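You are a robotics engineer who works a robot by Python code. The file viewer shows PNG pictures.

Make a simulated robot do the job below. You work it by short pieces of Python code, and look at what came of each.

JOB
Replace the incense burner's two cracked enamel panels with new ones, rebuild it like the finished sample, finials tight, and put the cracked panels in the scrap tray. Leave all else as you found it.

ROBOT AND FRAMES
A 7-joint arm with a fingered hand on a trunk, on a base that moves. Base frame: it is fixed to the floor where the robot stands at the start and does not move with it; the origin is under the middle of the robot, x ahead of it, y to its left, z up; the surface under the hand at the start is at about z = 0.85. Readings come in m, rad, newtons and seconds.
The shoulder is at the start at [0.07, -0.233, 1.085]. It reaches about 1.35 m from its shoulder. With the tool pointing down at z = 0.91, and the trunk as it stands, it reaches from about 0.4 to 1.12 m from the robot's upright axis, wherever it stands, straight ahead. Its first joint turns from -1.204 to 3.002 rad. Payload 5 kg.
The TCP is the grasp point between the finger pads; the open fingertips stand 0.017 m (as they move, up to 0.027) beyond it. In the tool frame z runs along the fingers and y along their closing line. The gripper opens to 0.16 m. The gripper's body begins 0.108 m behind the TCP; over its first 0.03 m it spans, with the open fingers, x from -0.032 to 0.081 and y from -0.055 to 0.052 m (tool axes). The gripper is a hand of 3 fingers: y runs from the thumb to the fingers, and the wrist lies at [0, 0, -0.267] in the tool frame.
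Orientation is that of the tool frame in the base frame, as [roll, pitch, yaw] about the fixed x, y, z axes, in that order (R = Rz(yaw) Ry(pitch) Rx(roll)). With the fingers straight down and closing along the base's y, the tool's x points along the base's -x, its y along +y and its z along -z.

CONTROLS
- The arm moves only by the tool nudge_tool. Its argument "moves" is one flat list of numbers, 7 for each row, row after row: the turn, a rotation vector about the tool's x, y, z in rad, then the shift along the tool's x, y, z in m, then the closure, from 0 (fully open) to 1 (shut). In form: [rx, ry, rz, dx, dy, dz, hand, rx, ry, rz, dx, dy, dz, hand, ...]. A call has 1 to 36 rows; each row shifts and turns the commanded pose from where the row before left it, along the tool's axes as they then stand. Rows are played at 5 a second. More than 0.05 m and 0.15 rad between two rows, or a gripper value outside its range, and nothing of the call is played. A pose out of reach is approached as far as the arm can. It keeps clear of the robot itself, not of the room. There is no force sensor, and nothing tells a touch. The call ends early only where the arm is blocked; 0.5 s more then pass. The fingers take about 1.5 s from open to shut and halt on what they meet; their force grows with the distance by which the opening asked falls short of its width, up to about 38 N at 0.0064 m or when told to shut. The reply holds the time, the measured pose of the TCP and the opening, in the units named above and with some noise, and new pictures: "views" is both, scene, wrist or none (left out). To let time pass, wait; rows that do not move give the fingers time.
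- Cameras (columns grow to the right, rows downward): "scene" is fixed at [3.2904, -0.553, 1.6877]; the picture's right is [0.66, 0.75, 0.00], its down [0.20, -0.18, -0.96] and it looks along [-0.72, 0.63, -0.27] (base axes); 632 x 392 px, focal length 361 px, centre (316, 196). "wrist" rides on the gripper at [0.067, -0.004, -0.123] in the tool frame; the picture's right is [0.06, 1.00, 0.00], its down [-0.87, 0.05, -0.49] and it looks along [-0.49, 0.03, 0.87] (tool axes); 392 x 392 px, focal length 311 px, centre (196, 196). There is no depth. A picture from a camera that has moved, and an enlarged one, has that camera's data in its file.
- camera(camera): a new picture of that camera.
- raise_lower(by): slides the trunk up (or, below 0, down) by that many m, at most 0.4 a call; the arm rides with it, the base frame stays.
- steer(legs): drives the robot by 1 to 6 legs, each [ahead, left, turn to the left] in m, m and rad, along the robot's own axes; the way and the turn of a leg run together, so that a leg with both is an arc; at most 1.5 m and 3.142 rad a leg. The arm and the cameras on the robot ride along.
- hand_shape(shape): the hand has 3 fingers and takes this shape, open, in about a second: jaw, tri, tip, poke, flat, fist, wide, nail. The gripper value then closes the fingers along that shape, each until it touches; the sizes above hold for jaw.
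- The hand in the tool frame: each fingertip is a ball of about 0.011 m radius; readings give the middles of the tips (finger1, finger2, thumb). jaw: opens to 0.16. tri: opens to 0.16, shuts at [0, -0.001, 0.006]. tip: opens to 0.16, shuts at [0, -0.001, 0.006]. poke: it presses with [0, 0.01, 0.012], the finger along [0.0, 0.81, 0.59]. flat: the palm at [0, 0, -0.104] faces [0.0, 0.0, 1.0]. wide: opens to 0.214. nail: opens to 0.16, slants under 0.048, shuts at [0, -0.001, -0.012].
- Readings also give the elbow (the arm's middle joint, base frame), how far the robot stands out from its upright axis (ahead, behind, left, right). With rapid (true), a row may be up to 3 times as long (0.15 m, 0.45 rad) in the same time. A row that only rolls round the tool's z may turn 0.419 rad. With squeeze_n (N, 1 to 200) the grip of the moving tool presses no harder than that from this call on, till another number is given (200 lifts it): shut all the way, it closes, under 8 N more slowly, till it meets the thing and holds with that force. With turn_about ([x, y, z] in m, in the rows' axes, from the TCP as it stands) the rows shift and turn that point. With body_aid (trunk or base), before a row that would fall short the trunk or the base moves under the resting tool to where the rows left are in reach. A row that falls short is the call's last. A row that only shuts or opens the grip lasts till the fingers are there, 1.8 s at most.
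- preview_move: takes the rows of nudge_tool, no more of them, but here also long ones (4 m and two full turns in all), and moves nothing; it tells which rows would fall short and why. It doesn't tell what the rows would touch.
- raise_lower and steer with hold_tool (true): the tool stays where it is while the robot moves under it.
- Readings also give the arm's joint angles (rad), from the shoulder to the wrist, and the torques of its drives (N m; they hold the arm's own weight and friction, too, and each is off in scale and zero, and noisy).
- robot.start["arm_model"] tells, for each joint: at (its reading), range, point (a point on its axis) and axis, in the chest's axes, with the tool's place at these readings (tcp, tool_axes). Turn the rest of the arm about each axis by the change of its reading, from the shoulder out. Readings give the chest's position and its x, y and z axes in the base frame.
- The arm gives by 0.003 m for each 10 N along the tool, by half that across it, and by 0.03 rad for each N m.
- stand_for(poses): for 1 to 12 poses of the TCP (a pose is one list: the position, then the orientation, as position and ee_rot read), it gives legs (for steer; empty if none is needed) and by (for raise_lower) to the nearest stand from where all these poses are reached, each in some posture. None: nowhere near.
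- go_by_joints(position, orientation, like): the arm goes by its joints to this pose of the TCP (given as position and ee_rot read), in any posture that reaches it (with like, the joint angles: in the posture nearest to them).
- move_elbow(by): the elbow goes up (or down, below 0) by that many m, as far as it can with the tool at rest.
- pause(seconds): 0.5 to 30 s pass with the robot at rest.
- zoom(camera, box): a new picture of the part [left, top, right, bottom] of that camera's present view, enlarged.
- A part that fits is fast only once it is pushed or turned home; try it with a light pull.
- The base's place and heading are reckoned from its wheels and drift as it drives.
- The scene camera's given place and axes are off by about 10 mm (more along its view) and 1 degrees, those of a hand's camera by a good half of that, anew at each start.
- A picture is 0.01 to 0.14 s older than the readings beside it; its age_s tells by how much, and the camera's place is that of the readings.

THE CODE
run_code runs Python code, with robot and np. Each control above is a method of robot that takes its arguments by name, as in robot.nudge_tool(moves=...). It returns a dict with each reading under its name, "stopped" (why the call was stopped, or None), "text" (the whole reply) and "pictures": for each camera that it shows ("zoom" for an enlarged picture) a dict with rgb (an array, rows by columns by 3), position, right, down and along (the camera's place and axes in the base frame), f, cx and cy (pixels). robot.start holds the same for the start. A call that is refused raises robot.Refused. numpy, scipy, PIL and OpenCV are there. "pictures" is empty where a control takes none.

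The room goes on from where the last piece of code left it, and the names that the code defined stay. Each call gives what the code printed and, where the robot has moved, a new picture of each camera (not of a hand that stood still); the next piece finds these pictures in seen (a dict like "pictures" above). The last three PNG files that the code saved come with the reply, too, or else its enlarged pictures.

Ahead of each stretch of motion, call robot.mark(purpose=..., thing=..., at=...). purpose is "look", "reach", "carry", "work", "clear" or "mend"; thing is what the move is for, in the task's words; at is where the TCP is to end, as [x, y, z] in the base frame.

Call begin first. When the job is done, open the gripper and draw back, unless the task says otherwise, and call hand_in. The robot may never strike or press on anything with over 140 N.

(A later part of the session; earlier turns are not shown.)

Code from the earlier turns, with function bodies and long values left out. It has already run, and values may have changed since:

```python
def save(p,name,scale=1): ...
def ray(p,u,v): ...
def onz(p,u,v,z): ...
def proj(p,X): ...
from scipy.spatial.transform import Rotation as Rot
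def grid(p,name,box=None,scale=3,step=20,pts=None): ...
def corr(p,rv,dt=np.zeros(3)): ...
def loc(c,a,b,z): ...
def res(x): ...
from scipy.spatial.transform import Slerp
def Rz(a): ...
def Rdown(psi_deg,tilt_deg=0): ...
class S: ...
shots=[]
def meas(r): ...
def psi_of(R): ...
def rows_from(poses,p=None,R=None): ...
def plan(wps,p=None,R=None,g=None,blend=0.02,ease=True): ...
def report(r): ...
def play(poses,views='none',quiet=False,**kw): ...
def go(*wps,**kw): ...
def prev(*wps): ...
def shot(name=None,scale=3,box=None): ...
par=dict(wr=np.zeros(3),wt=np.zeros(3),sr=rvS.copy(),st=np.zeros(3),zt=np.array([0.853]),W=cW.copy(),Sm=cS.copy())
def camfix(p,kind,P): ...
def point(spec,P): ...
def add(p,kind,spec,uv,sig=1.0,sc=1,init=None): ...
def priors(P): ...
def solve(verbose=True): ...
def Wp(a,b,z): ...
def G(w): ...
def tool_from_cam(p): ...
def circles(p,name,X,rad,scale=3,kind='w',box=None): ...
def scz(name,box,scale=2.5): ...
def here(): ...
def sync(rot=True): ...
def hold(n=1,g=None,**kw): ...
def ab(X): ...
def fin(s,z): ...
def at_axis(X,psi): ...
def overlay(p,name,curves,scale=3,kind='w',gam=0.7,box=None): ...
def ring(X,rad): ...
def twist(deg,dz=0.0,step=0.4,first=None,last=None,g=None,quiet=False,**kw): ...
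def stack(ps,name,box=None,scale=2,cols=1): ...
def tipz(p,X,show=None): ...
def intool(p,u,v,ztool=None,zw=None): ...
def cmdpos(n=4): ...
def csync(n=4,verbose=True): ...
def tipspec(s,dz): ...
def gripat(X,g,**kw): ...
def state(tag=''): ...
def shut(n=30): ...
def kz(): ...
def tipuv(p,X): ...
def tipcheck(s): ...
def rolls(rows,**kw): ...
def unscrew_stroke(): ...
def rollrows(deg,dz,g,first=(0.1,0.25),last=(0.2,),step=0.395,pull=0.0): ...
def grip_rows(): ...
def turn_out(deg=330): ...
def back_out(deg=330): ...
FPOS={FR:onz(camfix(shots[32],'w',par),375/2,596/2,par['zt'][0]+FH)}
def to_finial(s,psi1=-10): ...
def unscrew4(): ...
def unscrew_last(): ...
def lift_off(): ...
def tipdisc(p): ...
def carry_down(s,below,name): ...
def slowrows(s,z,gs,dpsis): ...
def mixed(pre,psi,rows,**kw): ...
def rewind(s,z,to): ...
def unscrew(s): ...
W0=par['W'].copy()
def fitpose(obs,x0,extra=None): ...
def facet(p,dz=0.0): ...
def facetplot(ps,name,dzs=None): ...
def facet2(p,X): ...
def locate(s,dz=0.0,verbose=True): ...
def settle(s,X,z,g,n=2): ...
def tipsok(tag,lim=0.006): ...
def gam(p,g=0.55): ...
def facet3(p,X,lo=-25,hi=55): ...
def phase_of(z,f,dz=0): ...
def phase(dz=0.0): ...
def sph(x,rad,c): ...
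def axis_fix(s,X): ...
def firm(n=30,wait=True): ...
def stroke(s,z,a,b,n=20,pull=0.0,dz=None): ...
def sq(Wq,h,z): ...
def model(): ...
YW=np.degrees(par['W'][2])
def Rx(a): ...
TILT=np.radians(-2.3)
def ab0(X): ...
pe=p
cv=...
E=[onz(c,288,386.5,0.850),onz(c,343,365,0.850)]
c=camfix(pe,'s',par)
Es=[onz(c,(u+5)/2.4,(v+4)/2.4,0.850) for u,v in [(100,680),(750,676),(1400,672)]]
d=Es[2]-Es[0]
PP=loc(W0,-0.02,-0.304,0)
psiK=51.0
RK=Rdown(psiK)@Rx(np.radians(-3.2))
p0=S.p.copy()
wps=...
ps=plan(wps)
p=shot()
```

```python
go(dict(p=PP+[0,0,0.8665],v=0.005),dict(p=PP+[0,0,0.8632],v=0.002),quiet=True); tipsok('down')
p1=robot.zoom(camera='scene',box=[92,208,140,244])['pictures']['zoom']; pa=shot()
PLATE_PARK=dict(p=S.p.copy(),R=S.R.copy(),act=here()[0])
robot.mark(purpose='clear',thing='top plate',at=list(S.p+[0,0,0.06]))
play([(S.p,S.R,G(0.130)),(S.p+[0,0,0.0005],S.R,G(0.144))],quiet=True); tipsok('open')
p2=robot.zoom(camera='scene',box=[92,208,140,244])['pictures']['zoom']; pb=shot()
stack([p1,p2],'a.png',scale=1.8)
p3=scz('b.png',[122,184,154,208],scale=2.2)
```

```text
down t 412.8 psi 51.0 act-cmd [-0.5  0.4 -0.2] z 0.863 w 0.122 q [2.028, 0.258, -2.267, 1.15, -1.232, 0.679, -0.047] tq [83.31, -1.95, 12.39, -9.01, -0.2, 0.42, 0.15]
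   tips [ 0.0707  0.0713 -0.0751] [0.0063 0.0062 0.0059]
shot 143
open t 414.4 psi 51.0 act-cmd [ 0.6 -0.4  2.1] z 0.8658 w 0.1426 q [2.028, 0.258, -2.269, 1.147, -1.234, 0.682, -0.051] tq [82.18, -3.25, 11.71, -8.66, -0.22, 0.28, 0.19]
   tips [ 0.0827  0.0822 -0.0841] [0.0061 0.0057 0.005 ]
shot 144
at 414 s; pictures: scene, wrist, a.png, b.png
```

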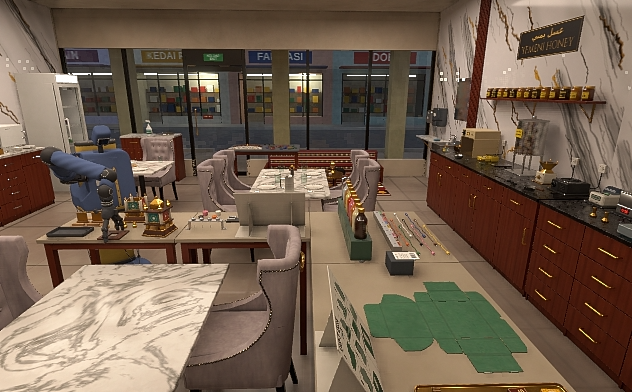

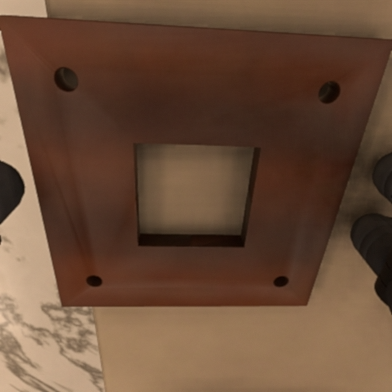

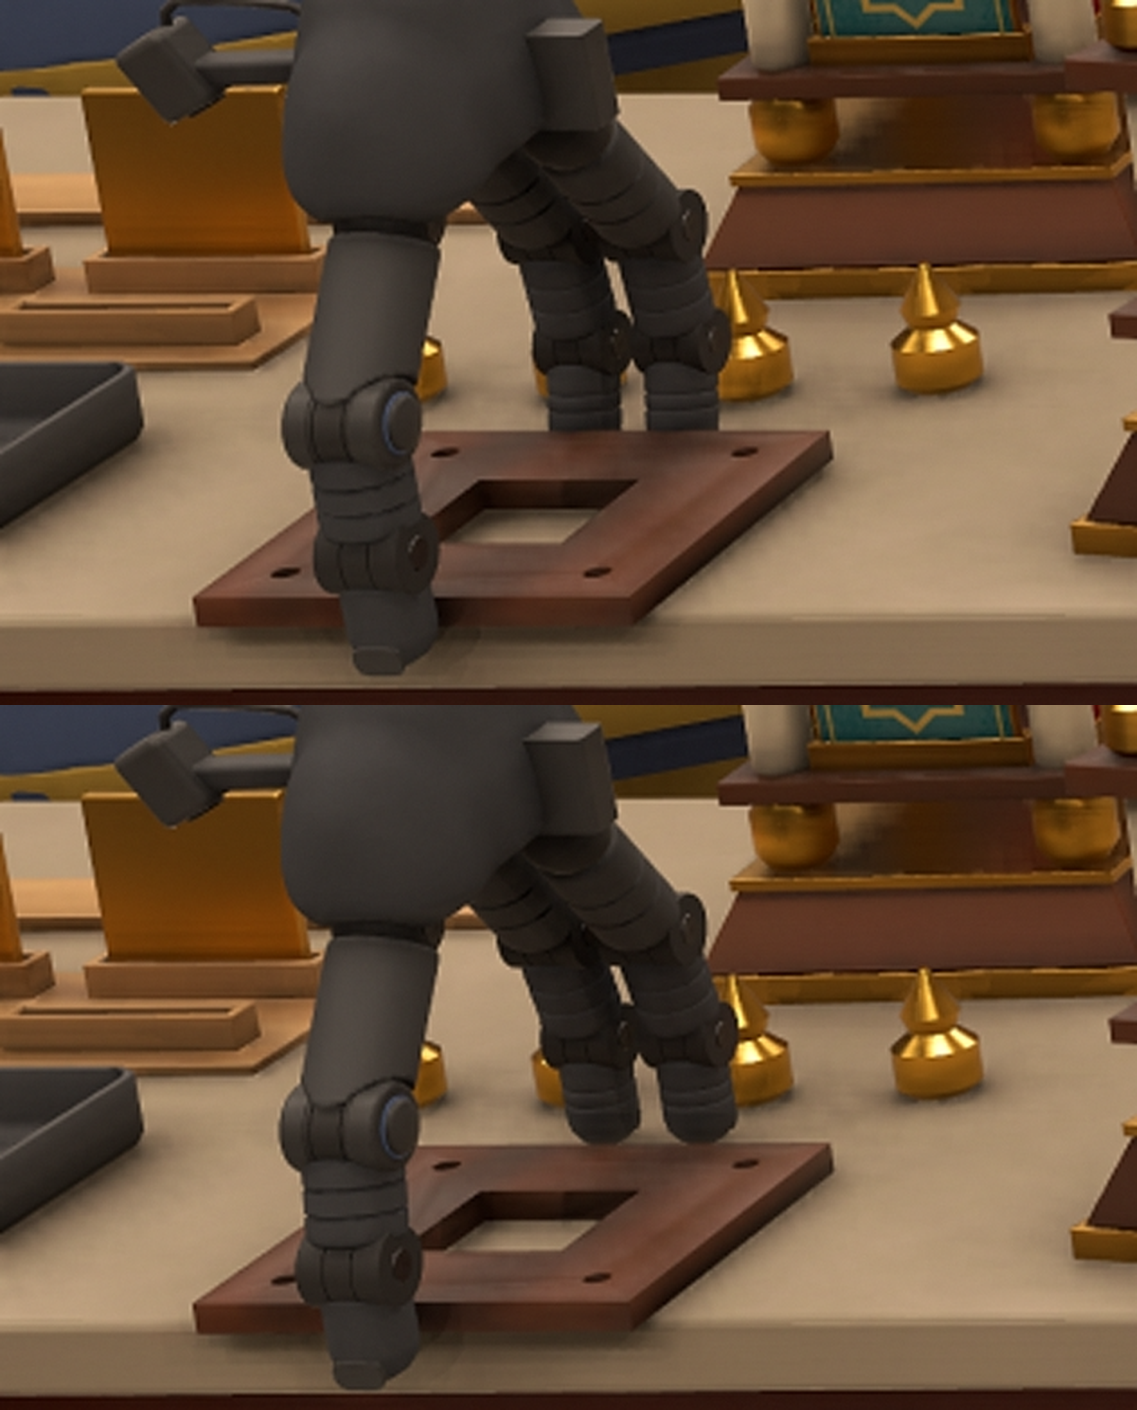

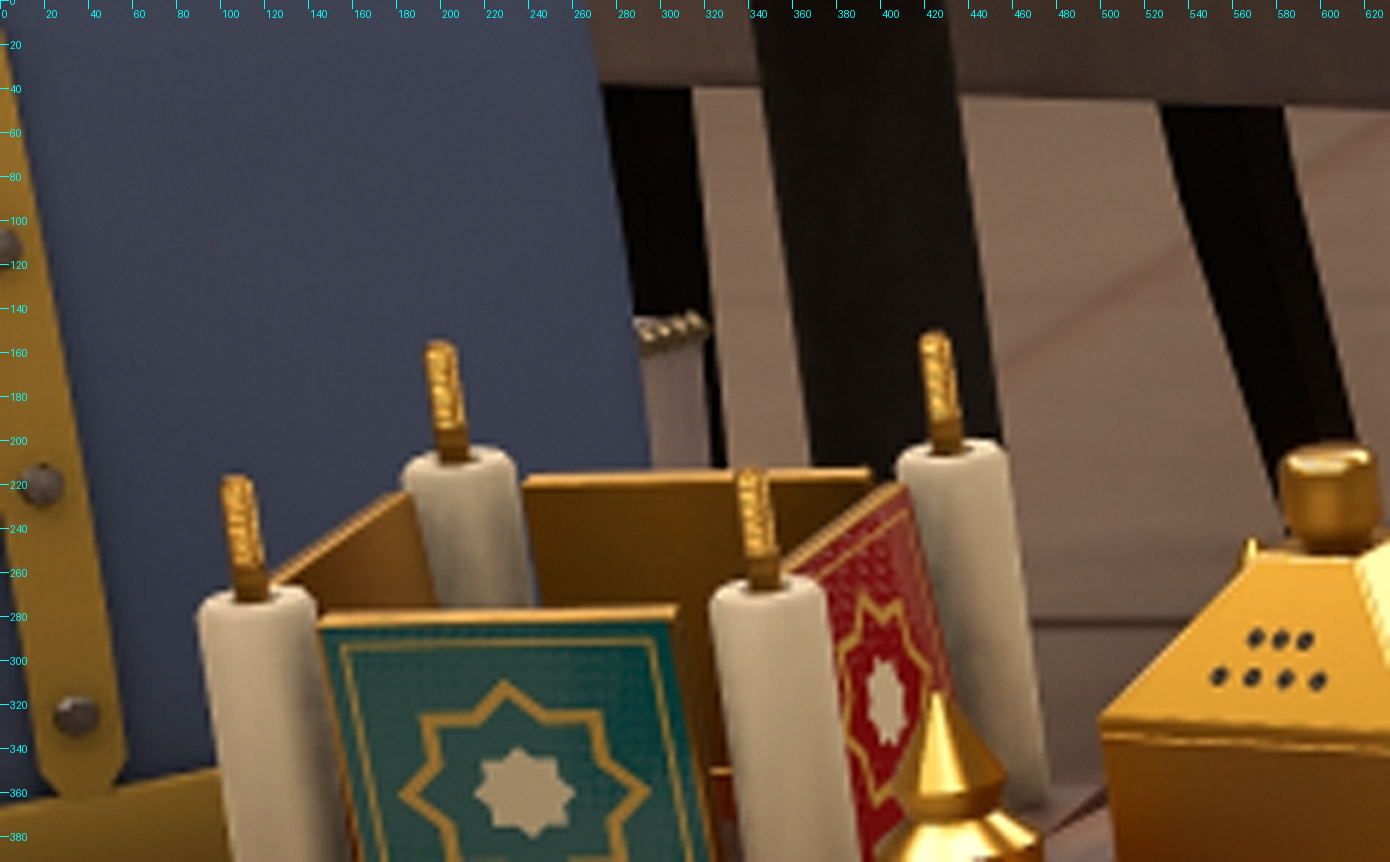

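```python
csync(2)
p0=S.p.copy(); psiT=round(YW,2); A=Wp(0,0.046,1.06)
robot.mark(purpose='reach',thing='cracked teal panel',at=list(Wp(0,0.046,0.99)))
wps=[dict(p=p0+[0,0,0.04],v=0.02,b=0.01),dict(p=[*(p0+(A-p0)*0.15)[:2],1.075],R=Rdown(psiT),g=G(0.08),v=0.04,b=0.05),dict(p=[A[0],A[1],1.075],g=G(0.034),v=0.04,b=0.012),dict(p=A,v=0.02)]
ps=plan(wps)
for q,R,g in ps: print(ab(q+R@[0,(1-g)*0.08+0.02,0.02]).round(3),end=' ')
play(ps); S.psi=psiT; tipsok('over')
p=shot('a.png',scale=3)
```

```text
csync [0.1 0.2 0.7] [0.01 0.01 0.  ] actual-cmd [ 0.5 -0.6  1.4]
[-0.03  -0.197  0.859] [-0.03  -0.197  0.878] [-0.03  -0.195  0.904] [-0.03  -0.191  0.939] [-0.03  -0.188  0.975] [-0.03  -0.184  1.011] [-0.03  -0.174  1.039] [-0.027 -0.151  1.053] [-0.023 -0.117  1.055] [-0.019 -0.082  1.055] [-0.015 -0.047  1.055] [-0.011 -0.012  1.055] [-0.007  0.023  1.055] [-0.003  0.058  1.055] [-0.     0.083  1.049] [0.    0.083 1.04 ] t 418.0 stopped None pos [0.7092 0.0649 1.0585] err mm [ 0.6 -1.4 -1.5] roterr [ 0.04  0.15 -0.04] psi 54.4 w 0.034 q [2.4, 0.185, -2.037, 1.695, -1.185, 0.77, 0.518]
over t 418.0 psi 54.39 act-cmd [-0.2 -1.7  0. ] z 1.06 w 0.034 q [2.4, 0.185, -2.037, 1.695, -1.185, 0.77, 0.518] tq [60.35, 5.6, 12.11, -10.15, -0.19, 0.29, 0.26]
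   tips [ 0.0269  0.0273 -0.0293] [0.0055 0.0064 0.0054]
shot 145
at 418 s; pictures: scene, wrist, a.png
```

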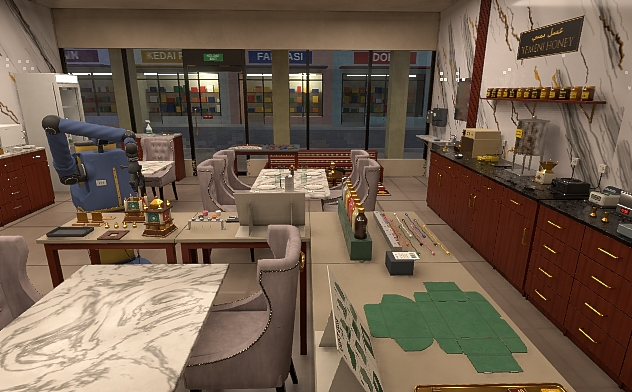

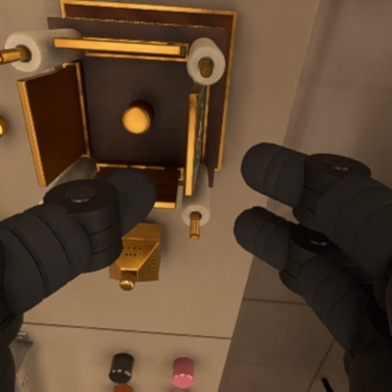

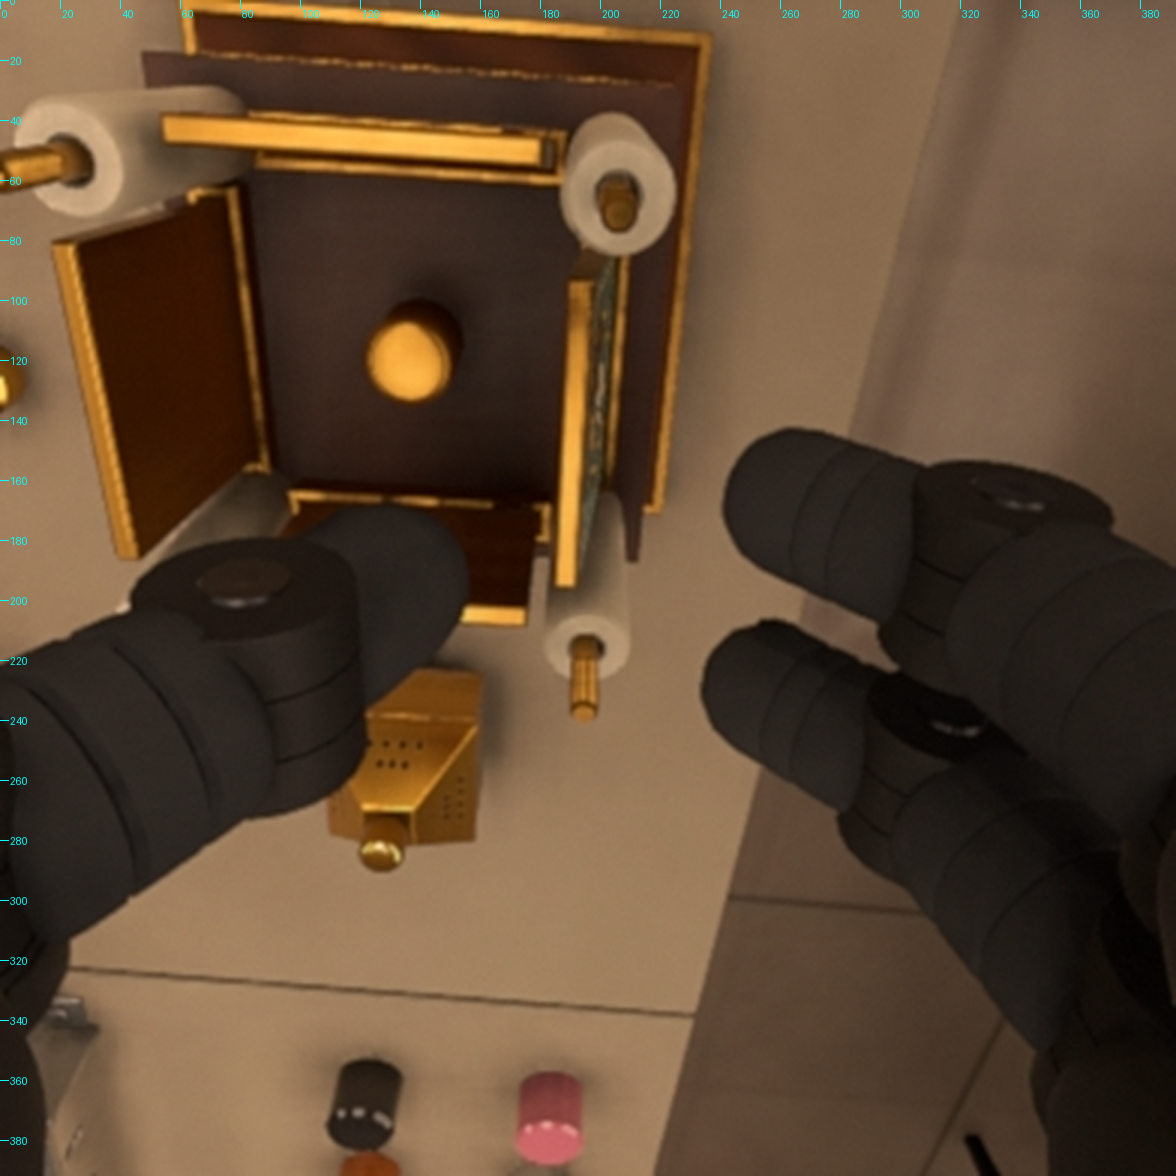

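```python
z1=shot(box=[120,30,240,150]); z2=shot(box=[130,110,250,230]); z3=shot(box=[0,20,120,140])
grid(z1,'a.png',scale=3); grid(z2,'b.png',scale=3); grid(z3,'c.png',scale=3)
```

```text
shot 146
shot 147
shot 148
at 418 s; pictures: a.png, b.png, c.png
```

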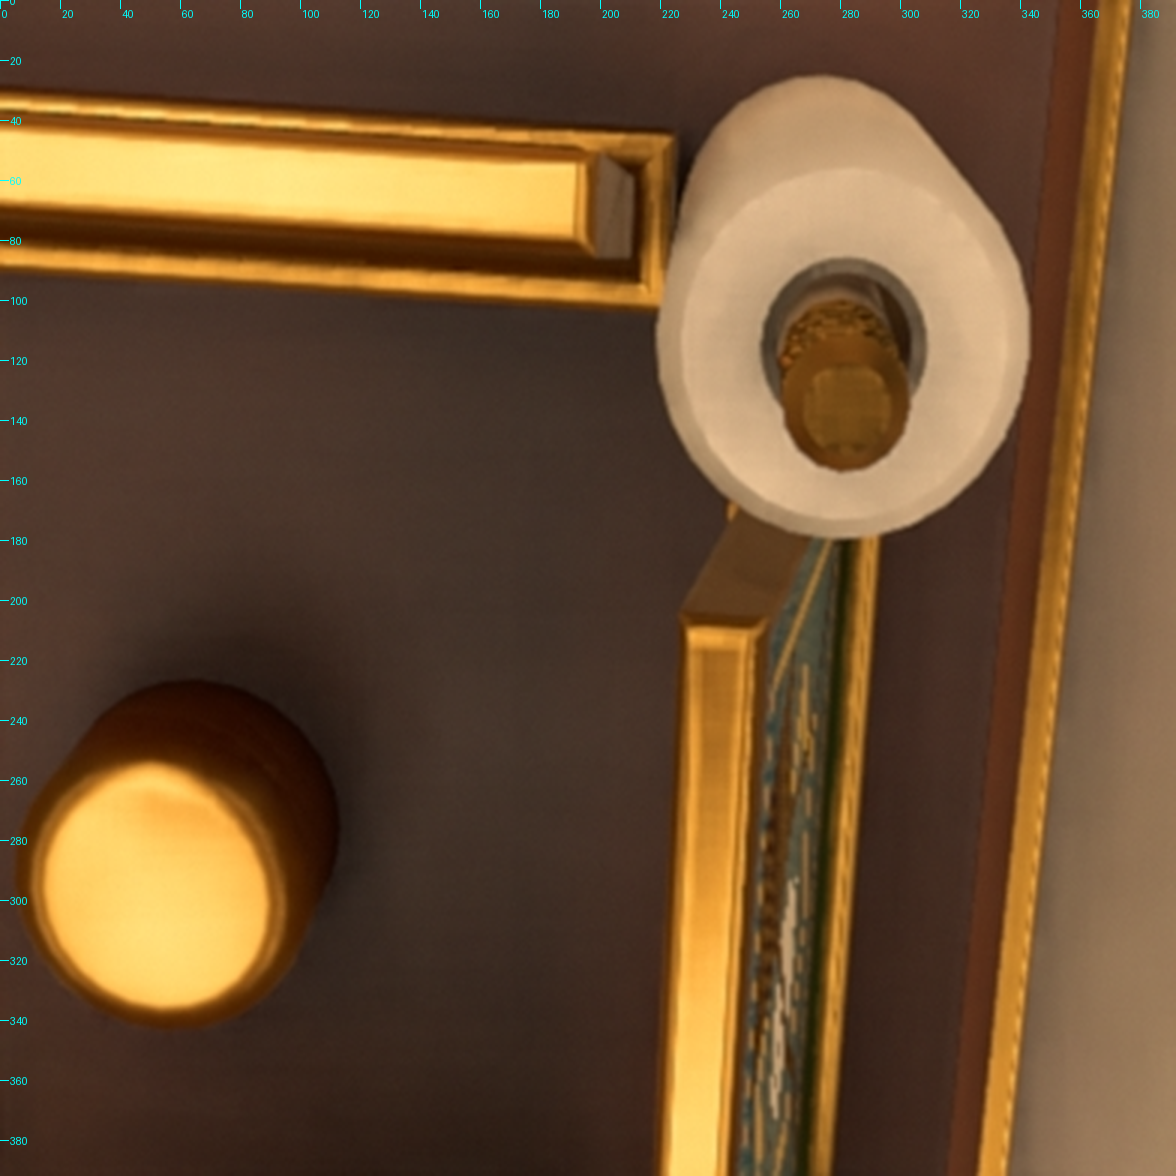

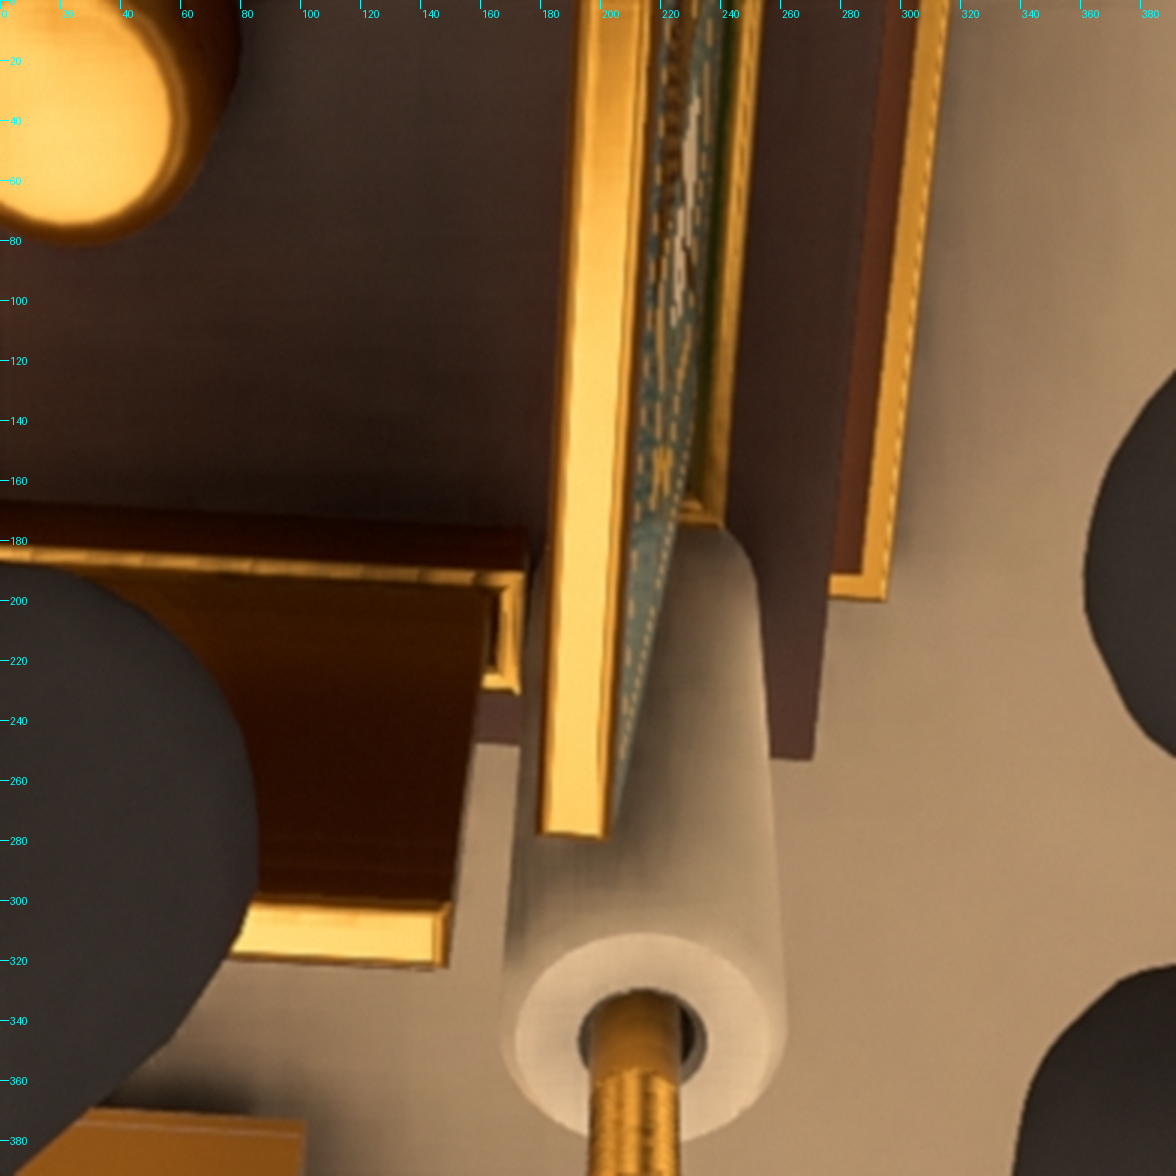

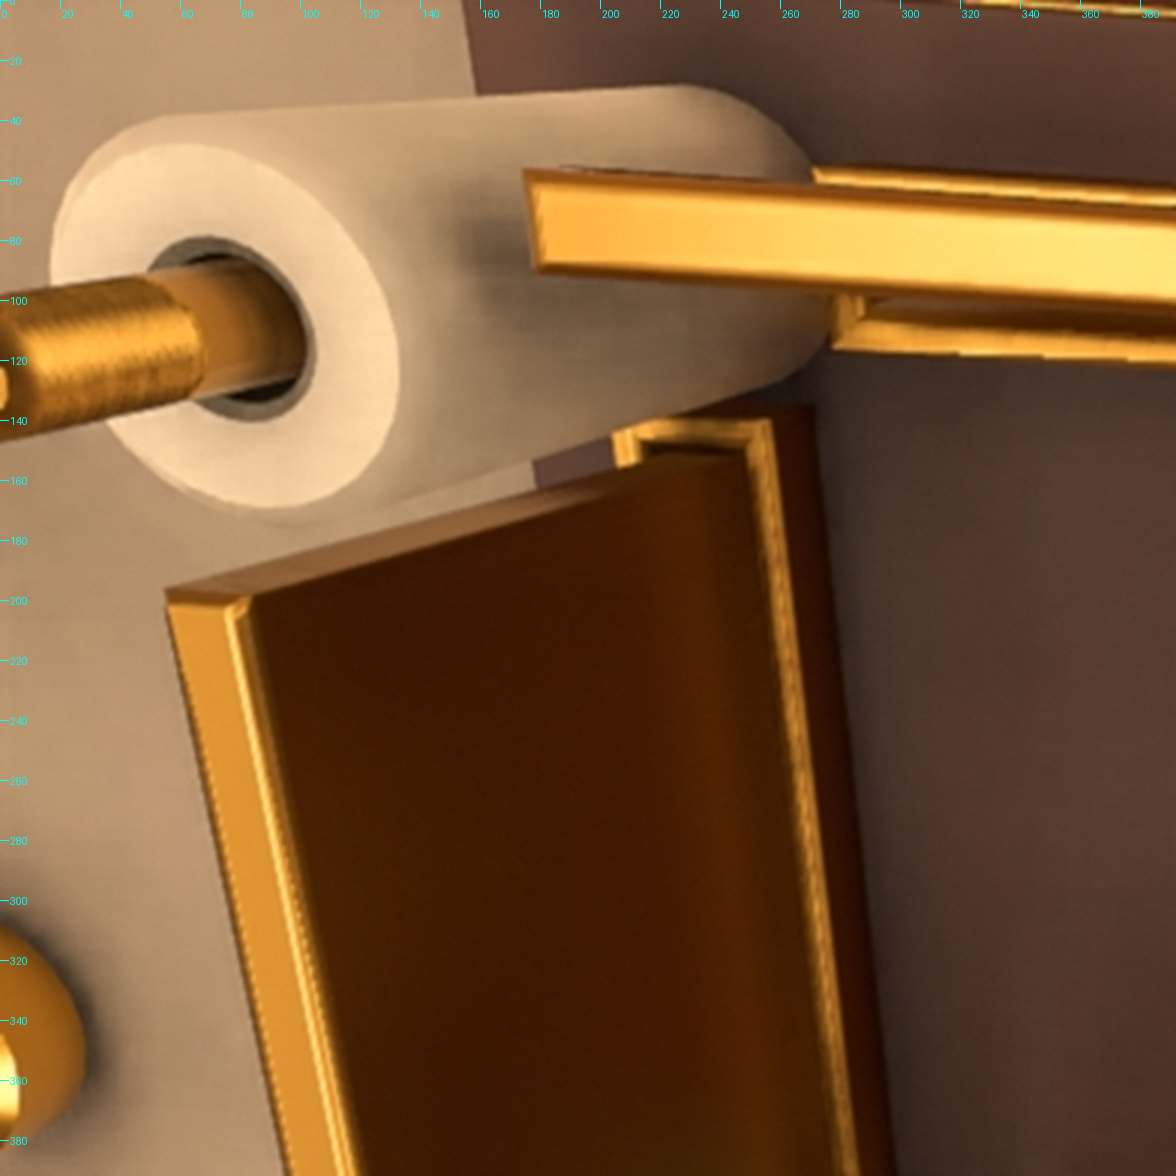

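```python
def P(z,u,v,h,sc=3): return (ab(onz(camfix(z,'w',par),u/sc,v/sc,h))*1000).round(1)
print('stud BL top',P(z1,846,408,1.0215),' col top',P(z1,845,340,0.998),' col BR',P(z2,643,1040,0.998),'col FL',P(z3,232,328,0.998))
print('teal +b top',P(z1,680,620,0.995),P(z1,770,623,0.995),P(z2,538,835,0.995),P(z2,608,840,0.995))
print('red -a top',P(z1,597,150,0.995),P(z1,590,252,0.995),P(z3,524,169,0.995),P(z3,536,275,0.995))
print('teal -b top',P(z3,165,597,0.995),P(z3,252,597,0.995))
print('red +a top',P(z2,451,899,0.995),P(z2,446,970,0.995))
print('chan -a outer',P(z1,675,133,0.935),P(z1,668,309,0.935),P(z3,812,165,0.935),P(z3,833,349,0.935))
print('chan -a inner',P(z1,645,160,0.935),P(z1,640,283,0.935),P(z3,866,320,0.935))
print('chan +b outer',P(z2,722,529,0.935),P(z1,880,540,0.935))
print('chan +a outer',P(z2,525,570,0.935),P(z2,519,694,0.935),'foot',P(z2,530,528,0.9248))
print('chan -b outer',P(z3,771,420,0.935),P(z3,612,428,0.935),'foot',P(z3,815,405,0.9248))
print('floor corner',P(z2,812,759,0.9248), 'base',P(z2,886,601,0.8613))
```

```text
stud BL top [ -47.5   46.9 1021.5]  col top [-47.8  47.4 998. ]  col BR [ 45.3  47.3 998. ] col FL [-47.6 -45.4 998. ]
teal +b top [-32.4  39.4 995. ] [-32.6  44.4 995. ] [ 31.5  39.6 995. ] [ 31.7  44.2 995. ]
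red -a top [-55.8  34.  995. ] [-50.9  33.8 995. ] [-55.7 -30.3 995. ] [-50.8 -30.5 995. ]
teal -b top [-33.4 -53.5 995. ] [-33.7 -48.7 995. ]
red +a top [ 36.8  34.  995. ] [ 42.4  33.8 995. ]
chan -a outer [-53.4  36.8 935. ] [-42.1  36.9 935. ] [-53.3 -34.9 935. ] [-41.7 -34.8 935. ]
chan -a inner [-51.6  34.8 935. ] [-43.7  34.8 935. ] [-43.7 -32.3 935. ]
chan +b outer [ 34.8  53.2 935. ] [-27.3  53.2 935. ]
chan +a outer [ 39.6  36.8 935. ] [ 51.3  36.7 935. ] foot [ 40.1  36.9 924.8]
chan -b outer [-36.7 -39.8 935. ] [-35.5 -51.3 935. ] foot [-36.7 -39.9 924.8]
floor corner [ 61.4  63.5 924.8] base [ 74.3  75.7 861.3]
at 418 s; pictures: none, as the robot has not moved
```

```python
par['W'][:2]=Wp(-0.0007,0.0006,0)[:2]
ZP=0.9868
T=Wp(0.0004,0.0422,ZP)
go(dict(p=T+[0,0,0.035],g=G(0.026),v=0.022,b=0.01),dict(p=T+[0,0,0.008],v=0.015),dict(p=T,v=0.007),quiet=True); tipsok('at')
pa=shot()
hold(1,g=1.0,squeeze_n=9,quiet=True); tipsok('grip')
pb=shot(); stack([pa,pb],'a.png',scale=2,cols=2)
pt=scz('b.png',[40,205,120,255],scale=2.4)
```

```text
at t 419.4 psi 54.39 act-cmd [-0.6  1.3 -0.6] z 0.9862 w 0.0258 q [2.316, 0.194, -2.046, 1.751, -1.131, 0.661, 0.579] tq [62.16, 4.86, 13.24, -8.85, -0.14, 0.14, 0.29]
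   tips [ 0.0229  0.0226 -0.0245] [0.0054 0.0061 0.0056]
shot 149
grip t 421.3 psi 54.39 act-cmd [-0.8  1.5 -0.8] z 0.986 w 0.003 q [2.316, 0.194, -2.046, 1.752, -1.131, 0.661, 0.579] tq [63.62, 5.56, 13.04, -9.3, -0.24, -0.03, 0.24]
   tips [ 0.0098  0.0098 -0.0123] [0.006  0.0053 0.0046]
shot 150
at 421 s; pictures: scene, wrist, a.png, b.png
```

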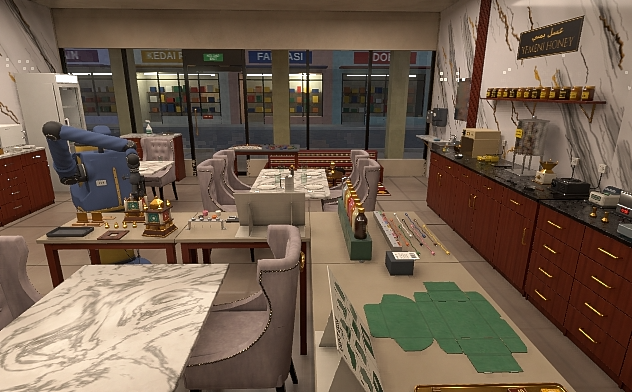

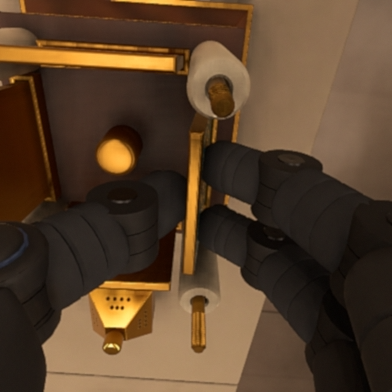

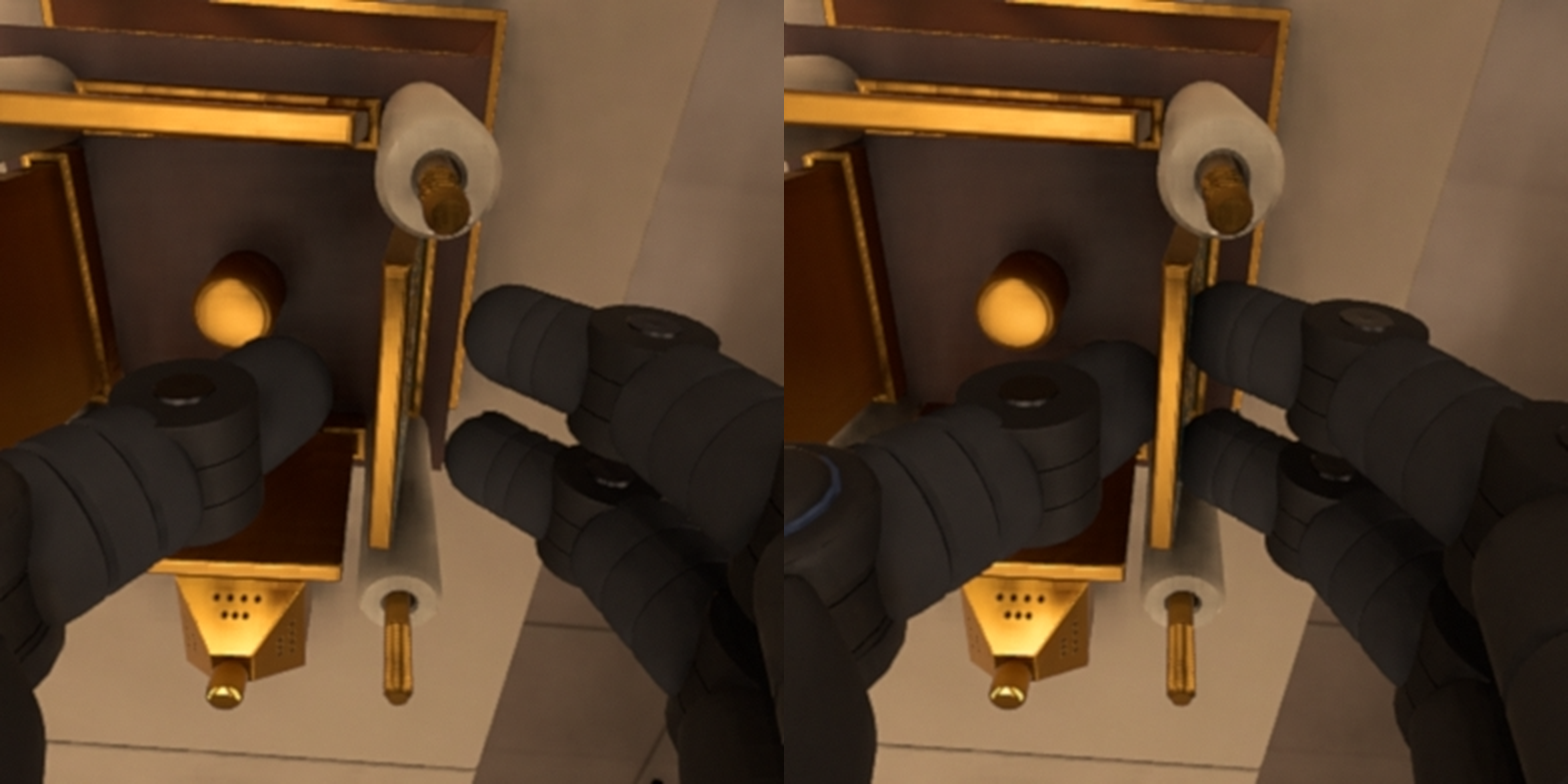

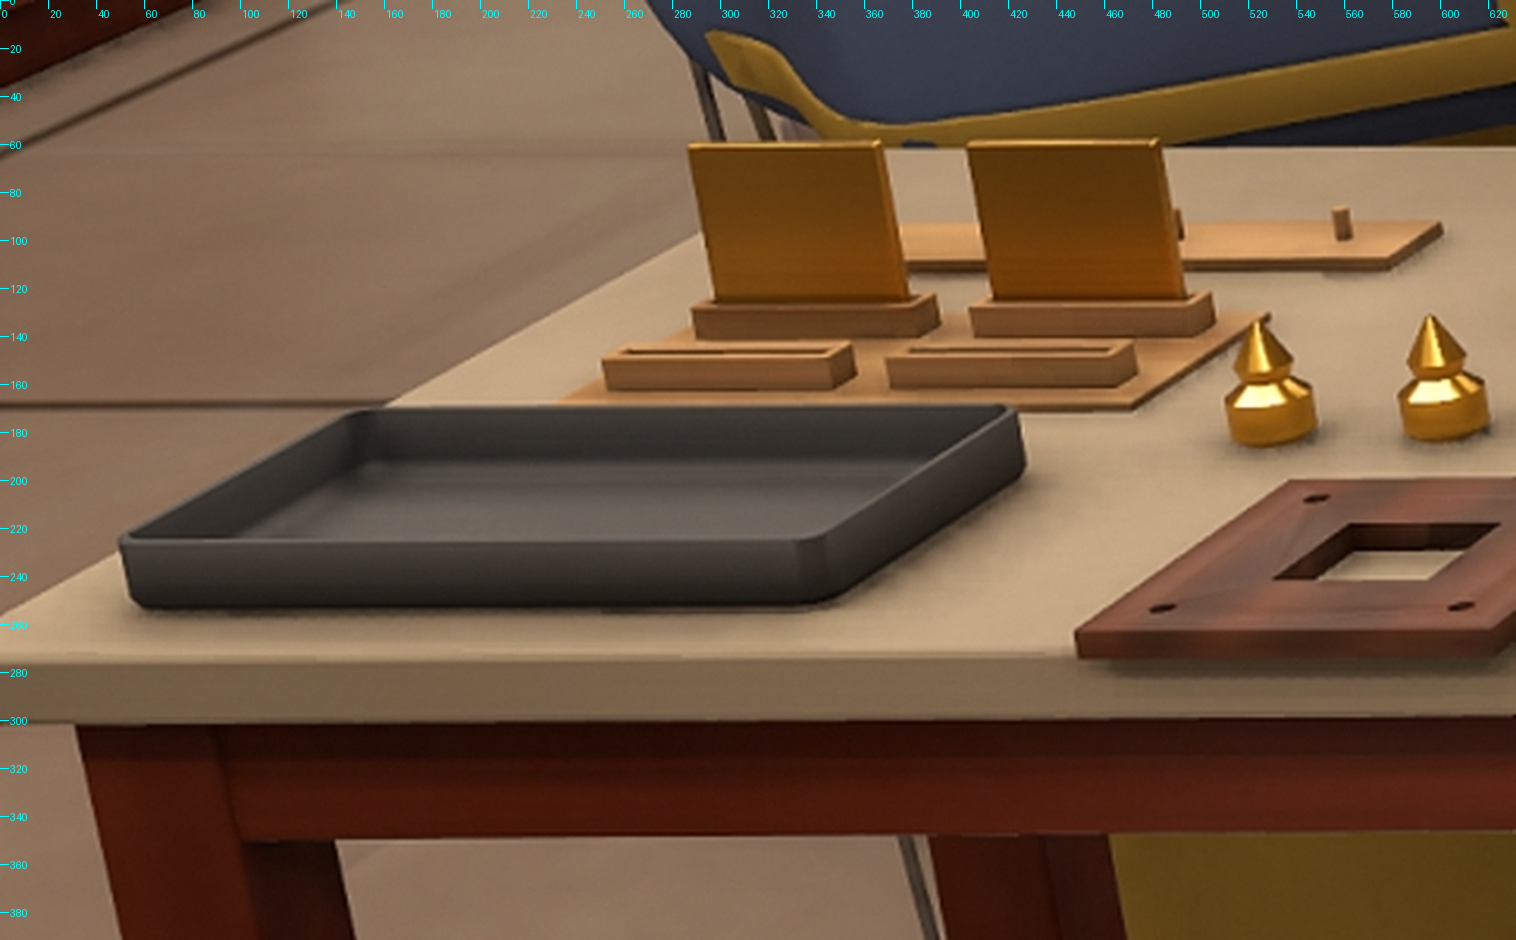

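```python
c=camfix(pt,'s',par)
TC=[onz(c,(u+4)/2.4,(v+3)/2.4,0.874) for u,v in [(108,542),(818,540),(1024,403),(357,406)]]
for t in TC: print(t.round(3),ab0(t).round(3))
ctr=np.mean(TC,0); d=TC[1]-TC[0]+TC[2]-TC[3]; TYAW=np.degrees(np.arctan2(d[1],d[0])); print(ctr,TYAW,np.linalg.norm(d)/2,np.linalg.norm(TC[2]-TC[1]))
TR=np.array([ctr[0],ctr[1],np.radians(TYAW)])
z=shots[133]; print(ab0(onz(camfix(z,'w',par),0,0,0.874)) if 0 else '', ab0(onz(camfix(shots[124],'w',par),244,339,0.874)))
def lay_pose(a_edge,phi,zedge,L=0.062,b=0.0):
    R=Rdown(TYAW+90)@Rx(np.radians(phi))
    return dict(p=loc(TR,a_edge,b,zedge)-R@np.array([0,-0.001,L]),R=R)
for phi in (45,-45):
    q=lay_pose(0.085,phi,0.858); print(phi,'z axis',q['R'][:,2].round(2),ab0(q['p']).round(3))
```

```text
[ 0.737 -0.47   0.874] [-0.404 -0.308  0.874]
[ 0.877 -0.299  0.874] [-0.183 -0.32   0.874]
[ 0.781 -0.226  0.874] [-0.181 -0.2    0.874]
[ 0.643 -0.396  0.874] [-0.399 -0.188  0.874]
[ 0.75974142 -0.34785455  0.874     ] 50.709031156573026 0.21987688313082995 0.12091597541603046
 [-0.16693429 -0.18189373  0.874     ]
45 z axis [ 0.45  0.55 -0.71] [-0.252 -0.256  0.901]
-45 z axis [-0.45 -0.55 -0.71] [-0.164 -0.261  0.903]
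at 421 s; pictures: none, as the robot has not moved
```

```python
csync(2)
p0=S.p.copy(); q=lay_pose(0.085,45,0.857)
up=[dict(p=p0+[0,0,0.014],v=0.006,b=0.002),dict(p=p0+[0,0,0.075],v=0.018,b=0.005),dict(p=p0+[0,0,0.125],v=0.03,b=0.02)]
mid=q['p']+[0,0,0.10]
wps=up+[dict(p=mid,R=q['R'],v=0.035,w=0.13,b=0.05),dict(p=q['p']+[0,0,0.02],v=0.028),dict(p=q['p']+[0,0,0.008],v=0.008)]
ps=plan(wps); print(len(ps)); r=robot.preview_move(moves=rows_from(ps[:36])); print(r['text'][:300])
for p_,R_,g_ in ps:
    cs=[ab(p_+R_@[x,0,0.062]) for x in (-0.032,0.032)]; print(cs[0].round(3),cs[1].round(3))
```

```text
csync [-0.1  0.  -0.3] [ 0.01  0.01 -0.01] actual-cmd [-0.6  1.5 -0.5]
26
every row is in reach
fingertips at the last pose, as now bent (base frame): [[0.795, -0.328, 0.897], [0.772, -0.309, 0.897], [0.793, -0.307, 0.915]]
[0.032 0.042 0.927] [-0.032  0.042  0.927]
[0.032 0.042 0.933] [-0.032  0.042  0.933]
[0.032 0.042 0.941] [-0.032  0.042  0.941]
[0.032 0.042 0.958] [-0.032  0.042  0.958]
[0.032 0.042 0.976] [-0.032  0.042  0.976]
[0.032 0.042 0.994] [-0.032  0.042  0.994]
[0.032 0.042 1.019] [-0.032  0.042  1.019]
[0.029 0.039 1.043] [-0.035  0.039  1.043]
[0.015 0.022 1.043] [-0.048  0.015  1.04 ]
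[-3.000e-03  1.000e-03  1.036e+00] [-0.065 -0.013  1.031]
[-0.021 -0.019  1.029] [-0.081 -0.04   1.022]
[-0.039 -0.039  1.022] [-0.096 -0.067  1.013]
[-0.058 -0.059  1.015] [-0.111 -0.093  1.006]
[-0.077 -0.078  1.008] [-0.125 -0.118  0.998]
[-0.096 -0.097  1.001] [-0.139 -0.143  0.991]
[-0.115 -0.116  0.994] [-0.153 -0.167  0.985]
[-0.135 -0.135  0.987] [-0.167 -0.19   0.978]
[-0.156 -0.154  0.98 ] [-0.181 -0.212  0.972]
[-0.176 -0.172  0.972] [-0.195 -0.233  0.967]
[-0.196 -0.19   0.964] [-0.208 -0.253  0.961]
[-0.211 -0.202  0.951] [-0.216 -0.265  0.951]
[-0.219 -0.21   0.93 ] [-0.223 -0.274  0.93 ]
[-0.22  -0.211  0.903] [-0.224 -0.275  0.903]
[-0.22  -0.211  0.879] [-0.224 -0.275  0.879]
[-0.22  -0.211  0.868] [-0.224 -0.275  0.868]
[-0.22  -0.211  0.864] [-0.224 -0.275  0.864]
at 421 s; pictures: scene, wrist
```

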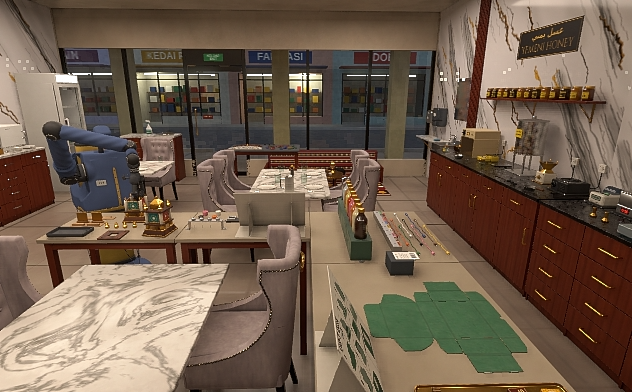

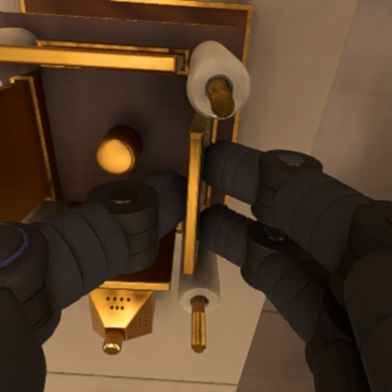

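```python
def scrap(a_edge,name):
    p0=S.p.copy(); R0=S.R.copy(); q=lay_pose(a_edge,45,0.857)
    robot.mark(purpose='carry',thing=name,at=list(q['p']))
    go(dict(p=p0+[0,0,0.016],v=0.006),quiet=True); tipsok('16mm'); pa=shot()
    mid=q['p']+[0,0,0.08]; f=0.45; h=p0+(mid-p0)*f; Rh=Slerp([0,1],Rot.from_matrix(np.array([R0,q['R']])))(0.5).as_matrix()
    wps=[dict(p=p0+[0,0,0.075],v=0.018,b=0.005),dict(p=p0+[0,0,0.125],v=0.03,b=0.018),dict(p=[h[0],h[1],1.10],R=Rh,v=0.035,b=0.05),dict(p=mid,R=q['R'],v=0.035,w=0.13,b=0.04),dict(p=q['p']+[0,0,0.02],v=0.028),dict(p=q['p']+[0,0,0.008],v=0.008)]
    ps=plan(wps)
    low=[]
    for p_,R_,g_ in ps[5:]:
        for x in np.linspace(-0.032,0.032,5):
            c=ab(p_+R_@[x,0,0.064])
            if max(abs(c[0]),abs(c[1]))<0.075 and np.linalg.norm((p_-p0)[:2])>0.004: low.append(c[2])
    print('lowest over burner',min(low)); assert min(low)>1.03
    return ps,q,pa
ps,q,pa=scrap(0.085,'cracked teal panel')
grid(pa,'a.png',scale=2.5)
```

```text
16mm t 422.6 psi 54.39 act-cmd [0.7 1.2 0.6] z 1.0031 w 0.003 q [2.334, 0.192, -2.04, 1.737, -1.147, 0.684, 0.564] tq [63.02, 4.51, 12.96, -9.63, -0.26, 0.29, 0.17]
   tips [ 0.0098  0.0098 -0.0123] [0.006  0.0053 0.0046]
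shot 151
lowest over burner 1.0407388373166995
at 423 s; pictures: scene, wrist, a.png
```

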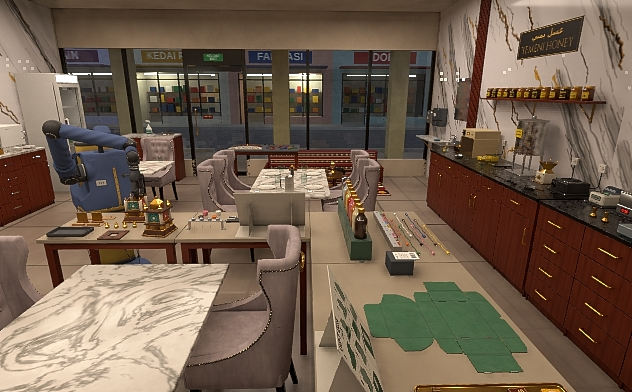

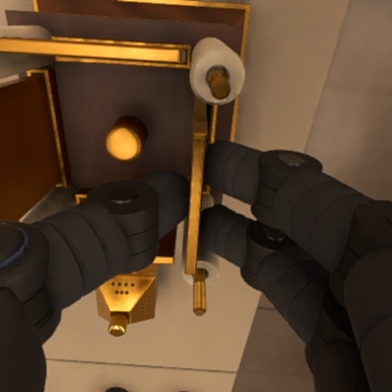

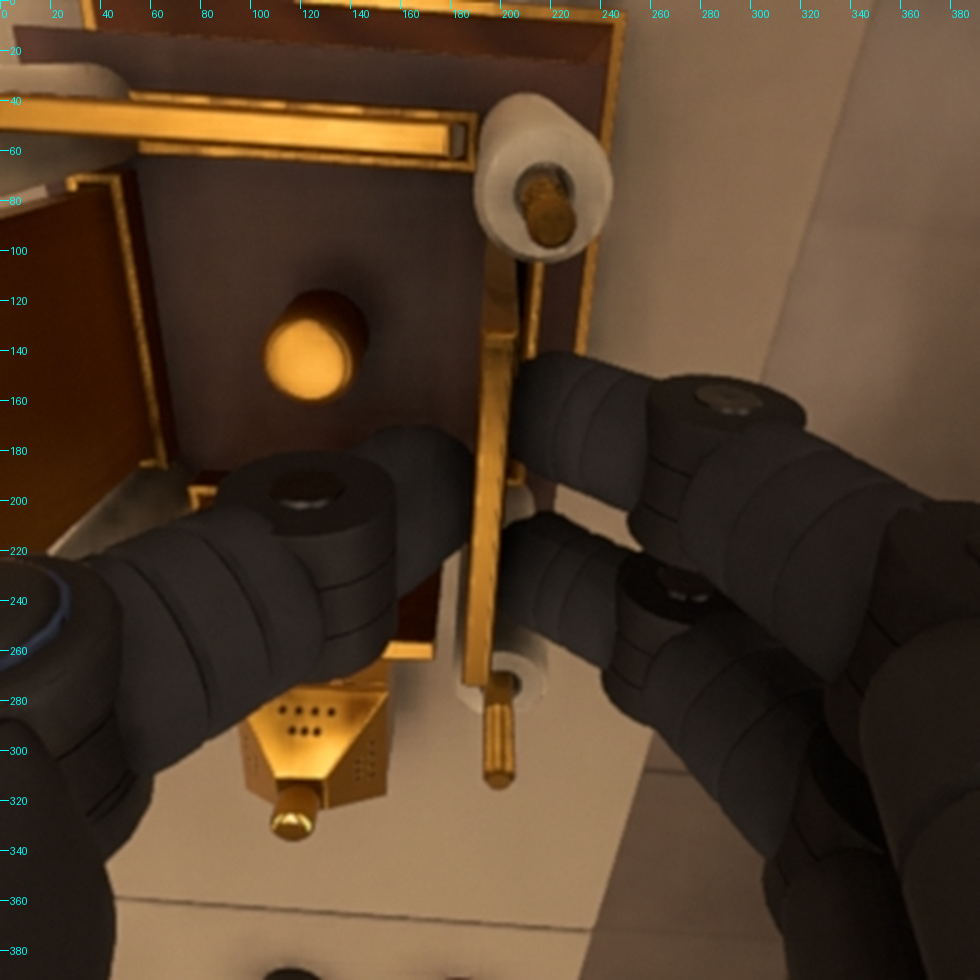

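```python
play(ps); S.psi=TYAW+90; tipsok('over tray')
p=shot('a.png',scale=2.5); p2=scz('b.png',[40,195,120,245],scale=2.2)
```

```text
t 427.9 stopped None pos [ 0.7867 -0.316   0.9073] err mm [ 1.3  0.5 -0.8] roterr [-0.1   0.23 -0.19] psi 140.5 w 0.0031 q [2.169, 1.22, -2.129, 2.018, -0.698, 0.216, -1.539]
over tray t 427.9 psi 140.70903115657302 act-cmd [-0.5 -0.9 -0.4] z 0.9077 w 0.0031 q [2.169, 1.22, -2.129, 2.018, -0.698, 0.216, -1.539] tq [46.29, -24.78, 19.1, -4.12, 1.74, 0.16, 0.2]
   tips [ 0.0098  0.0098 -0.0123] [0.006  0.0053 0.0046]
shot 152
at 428 s; pictures: scene, wrist, a.png, b.png
```

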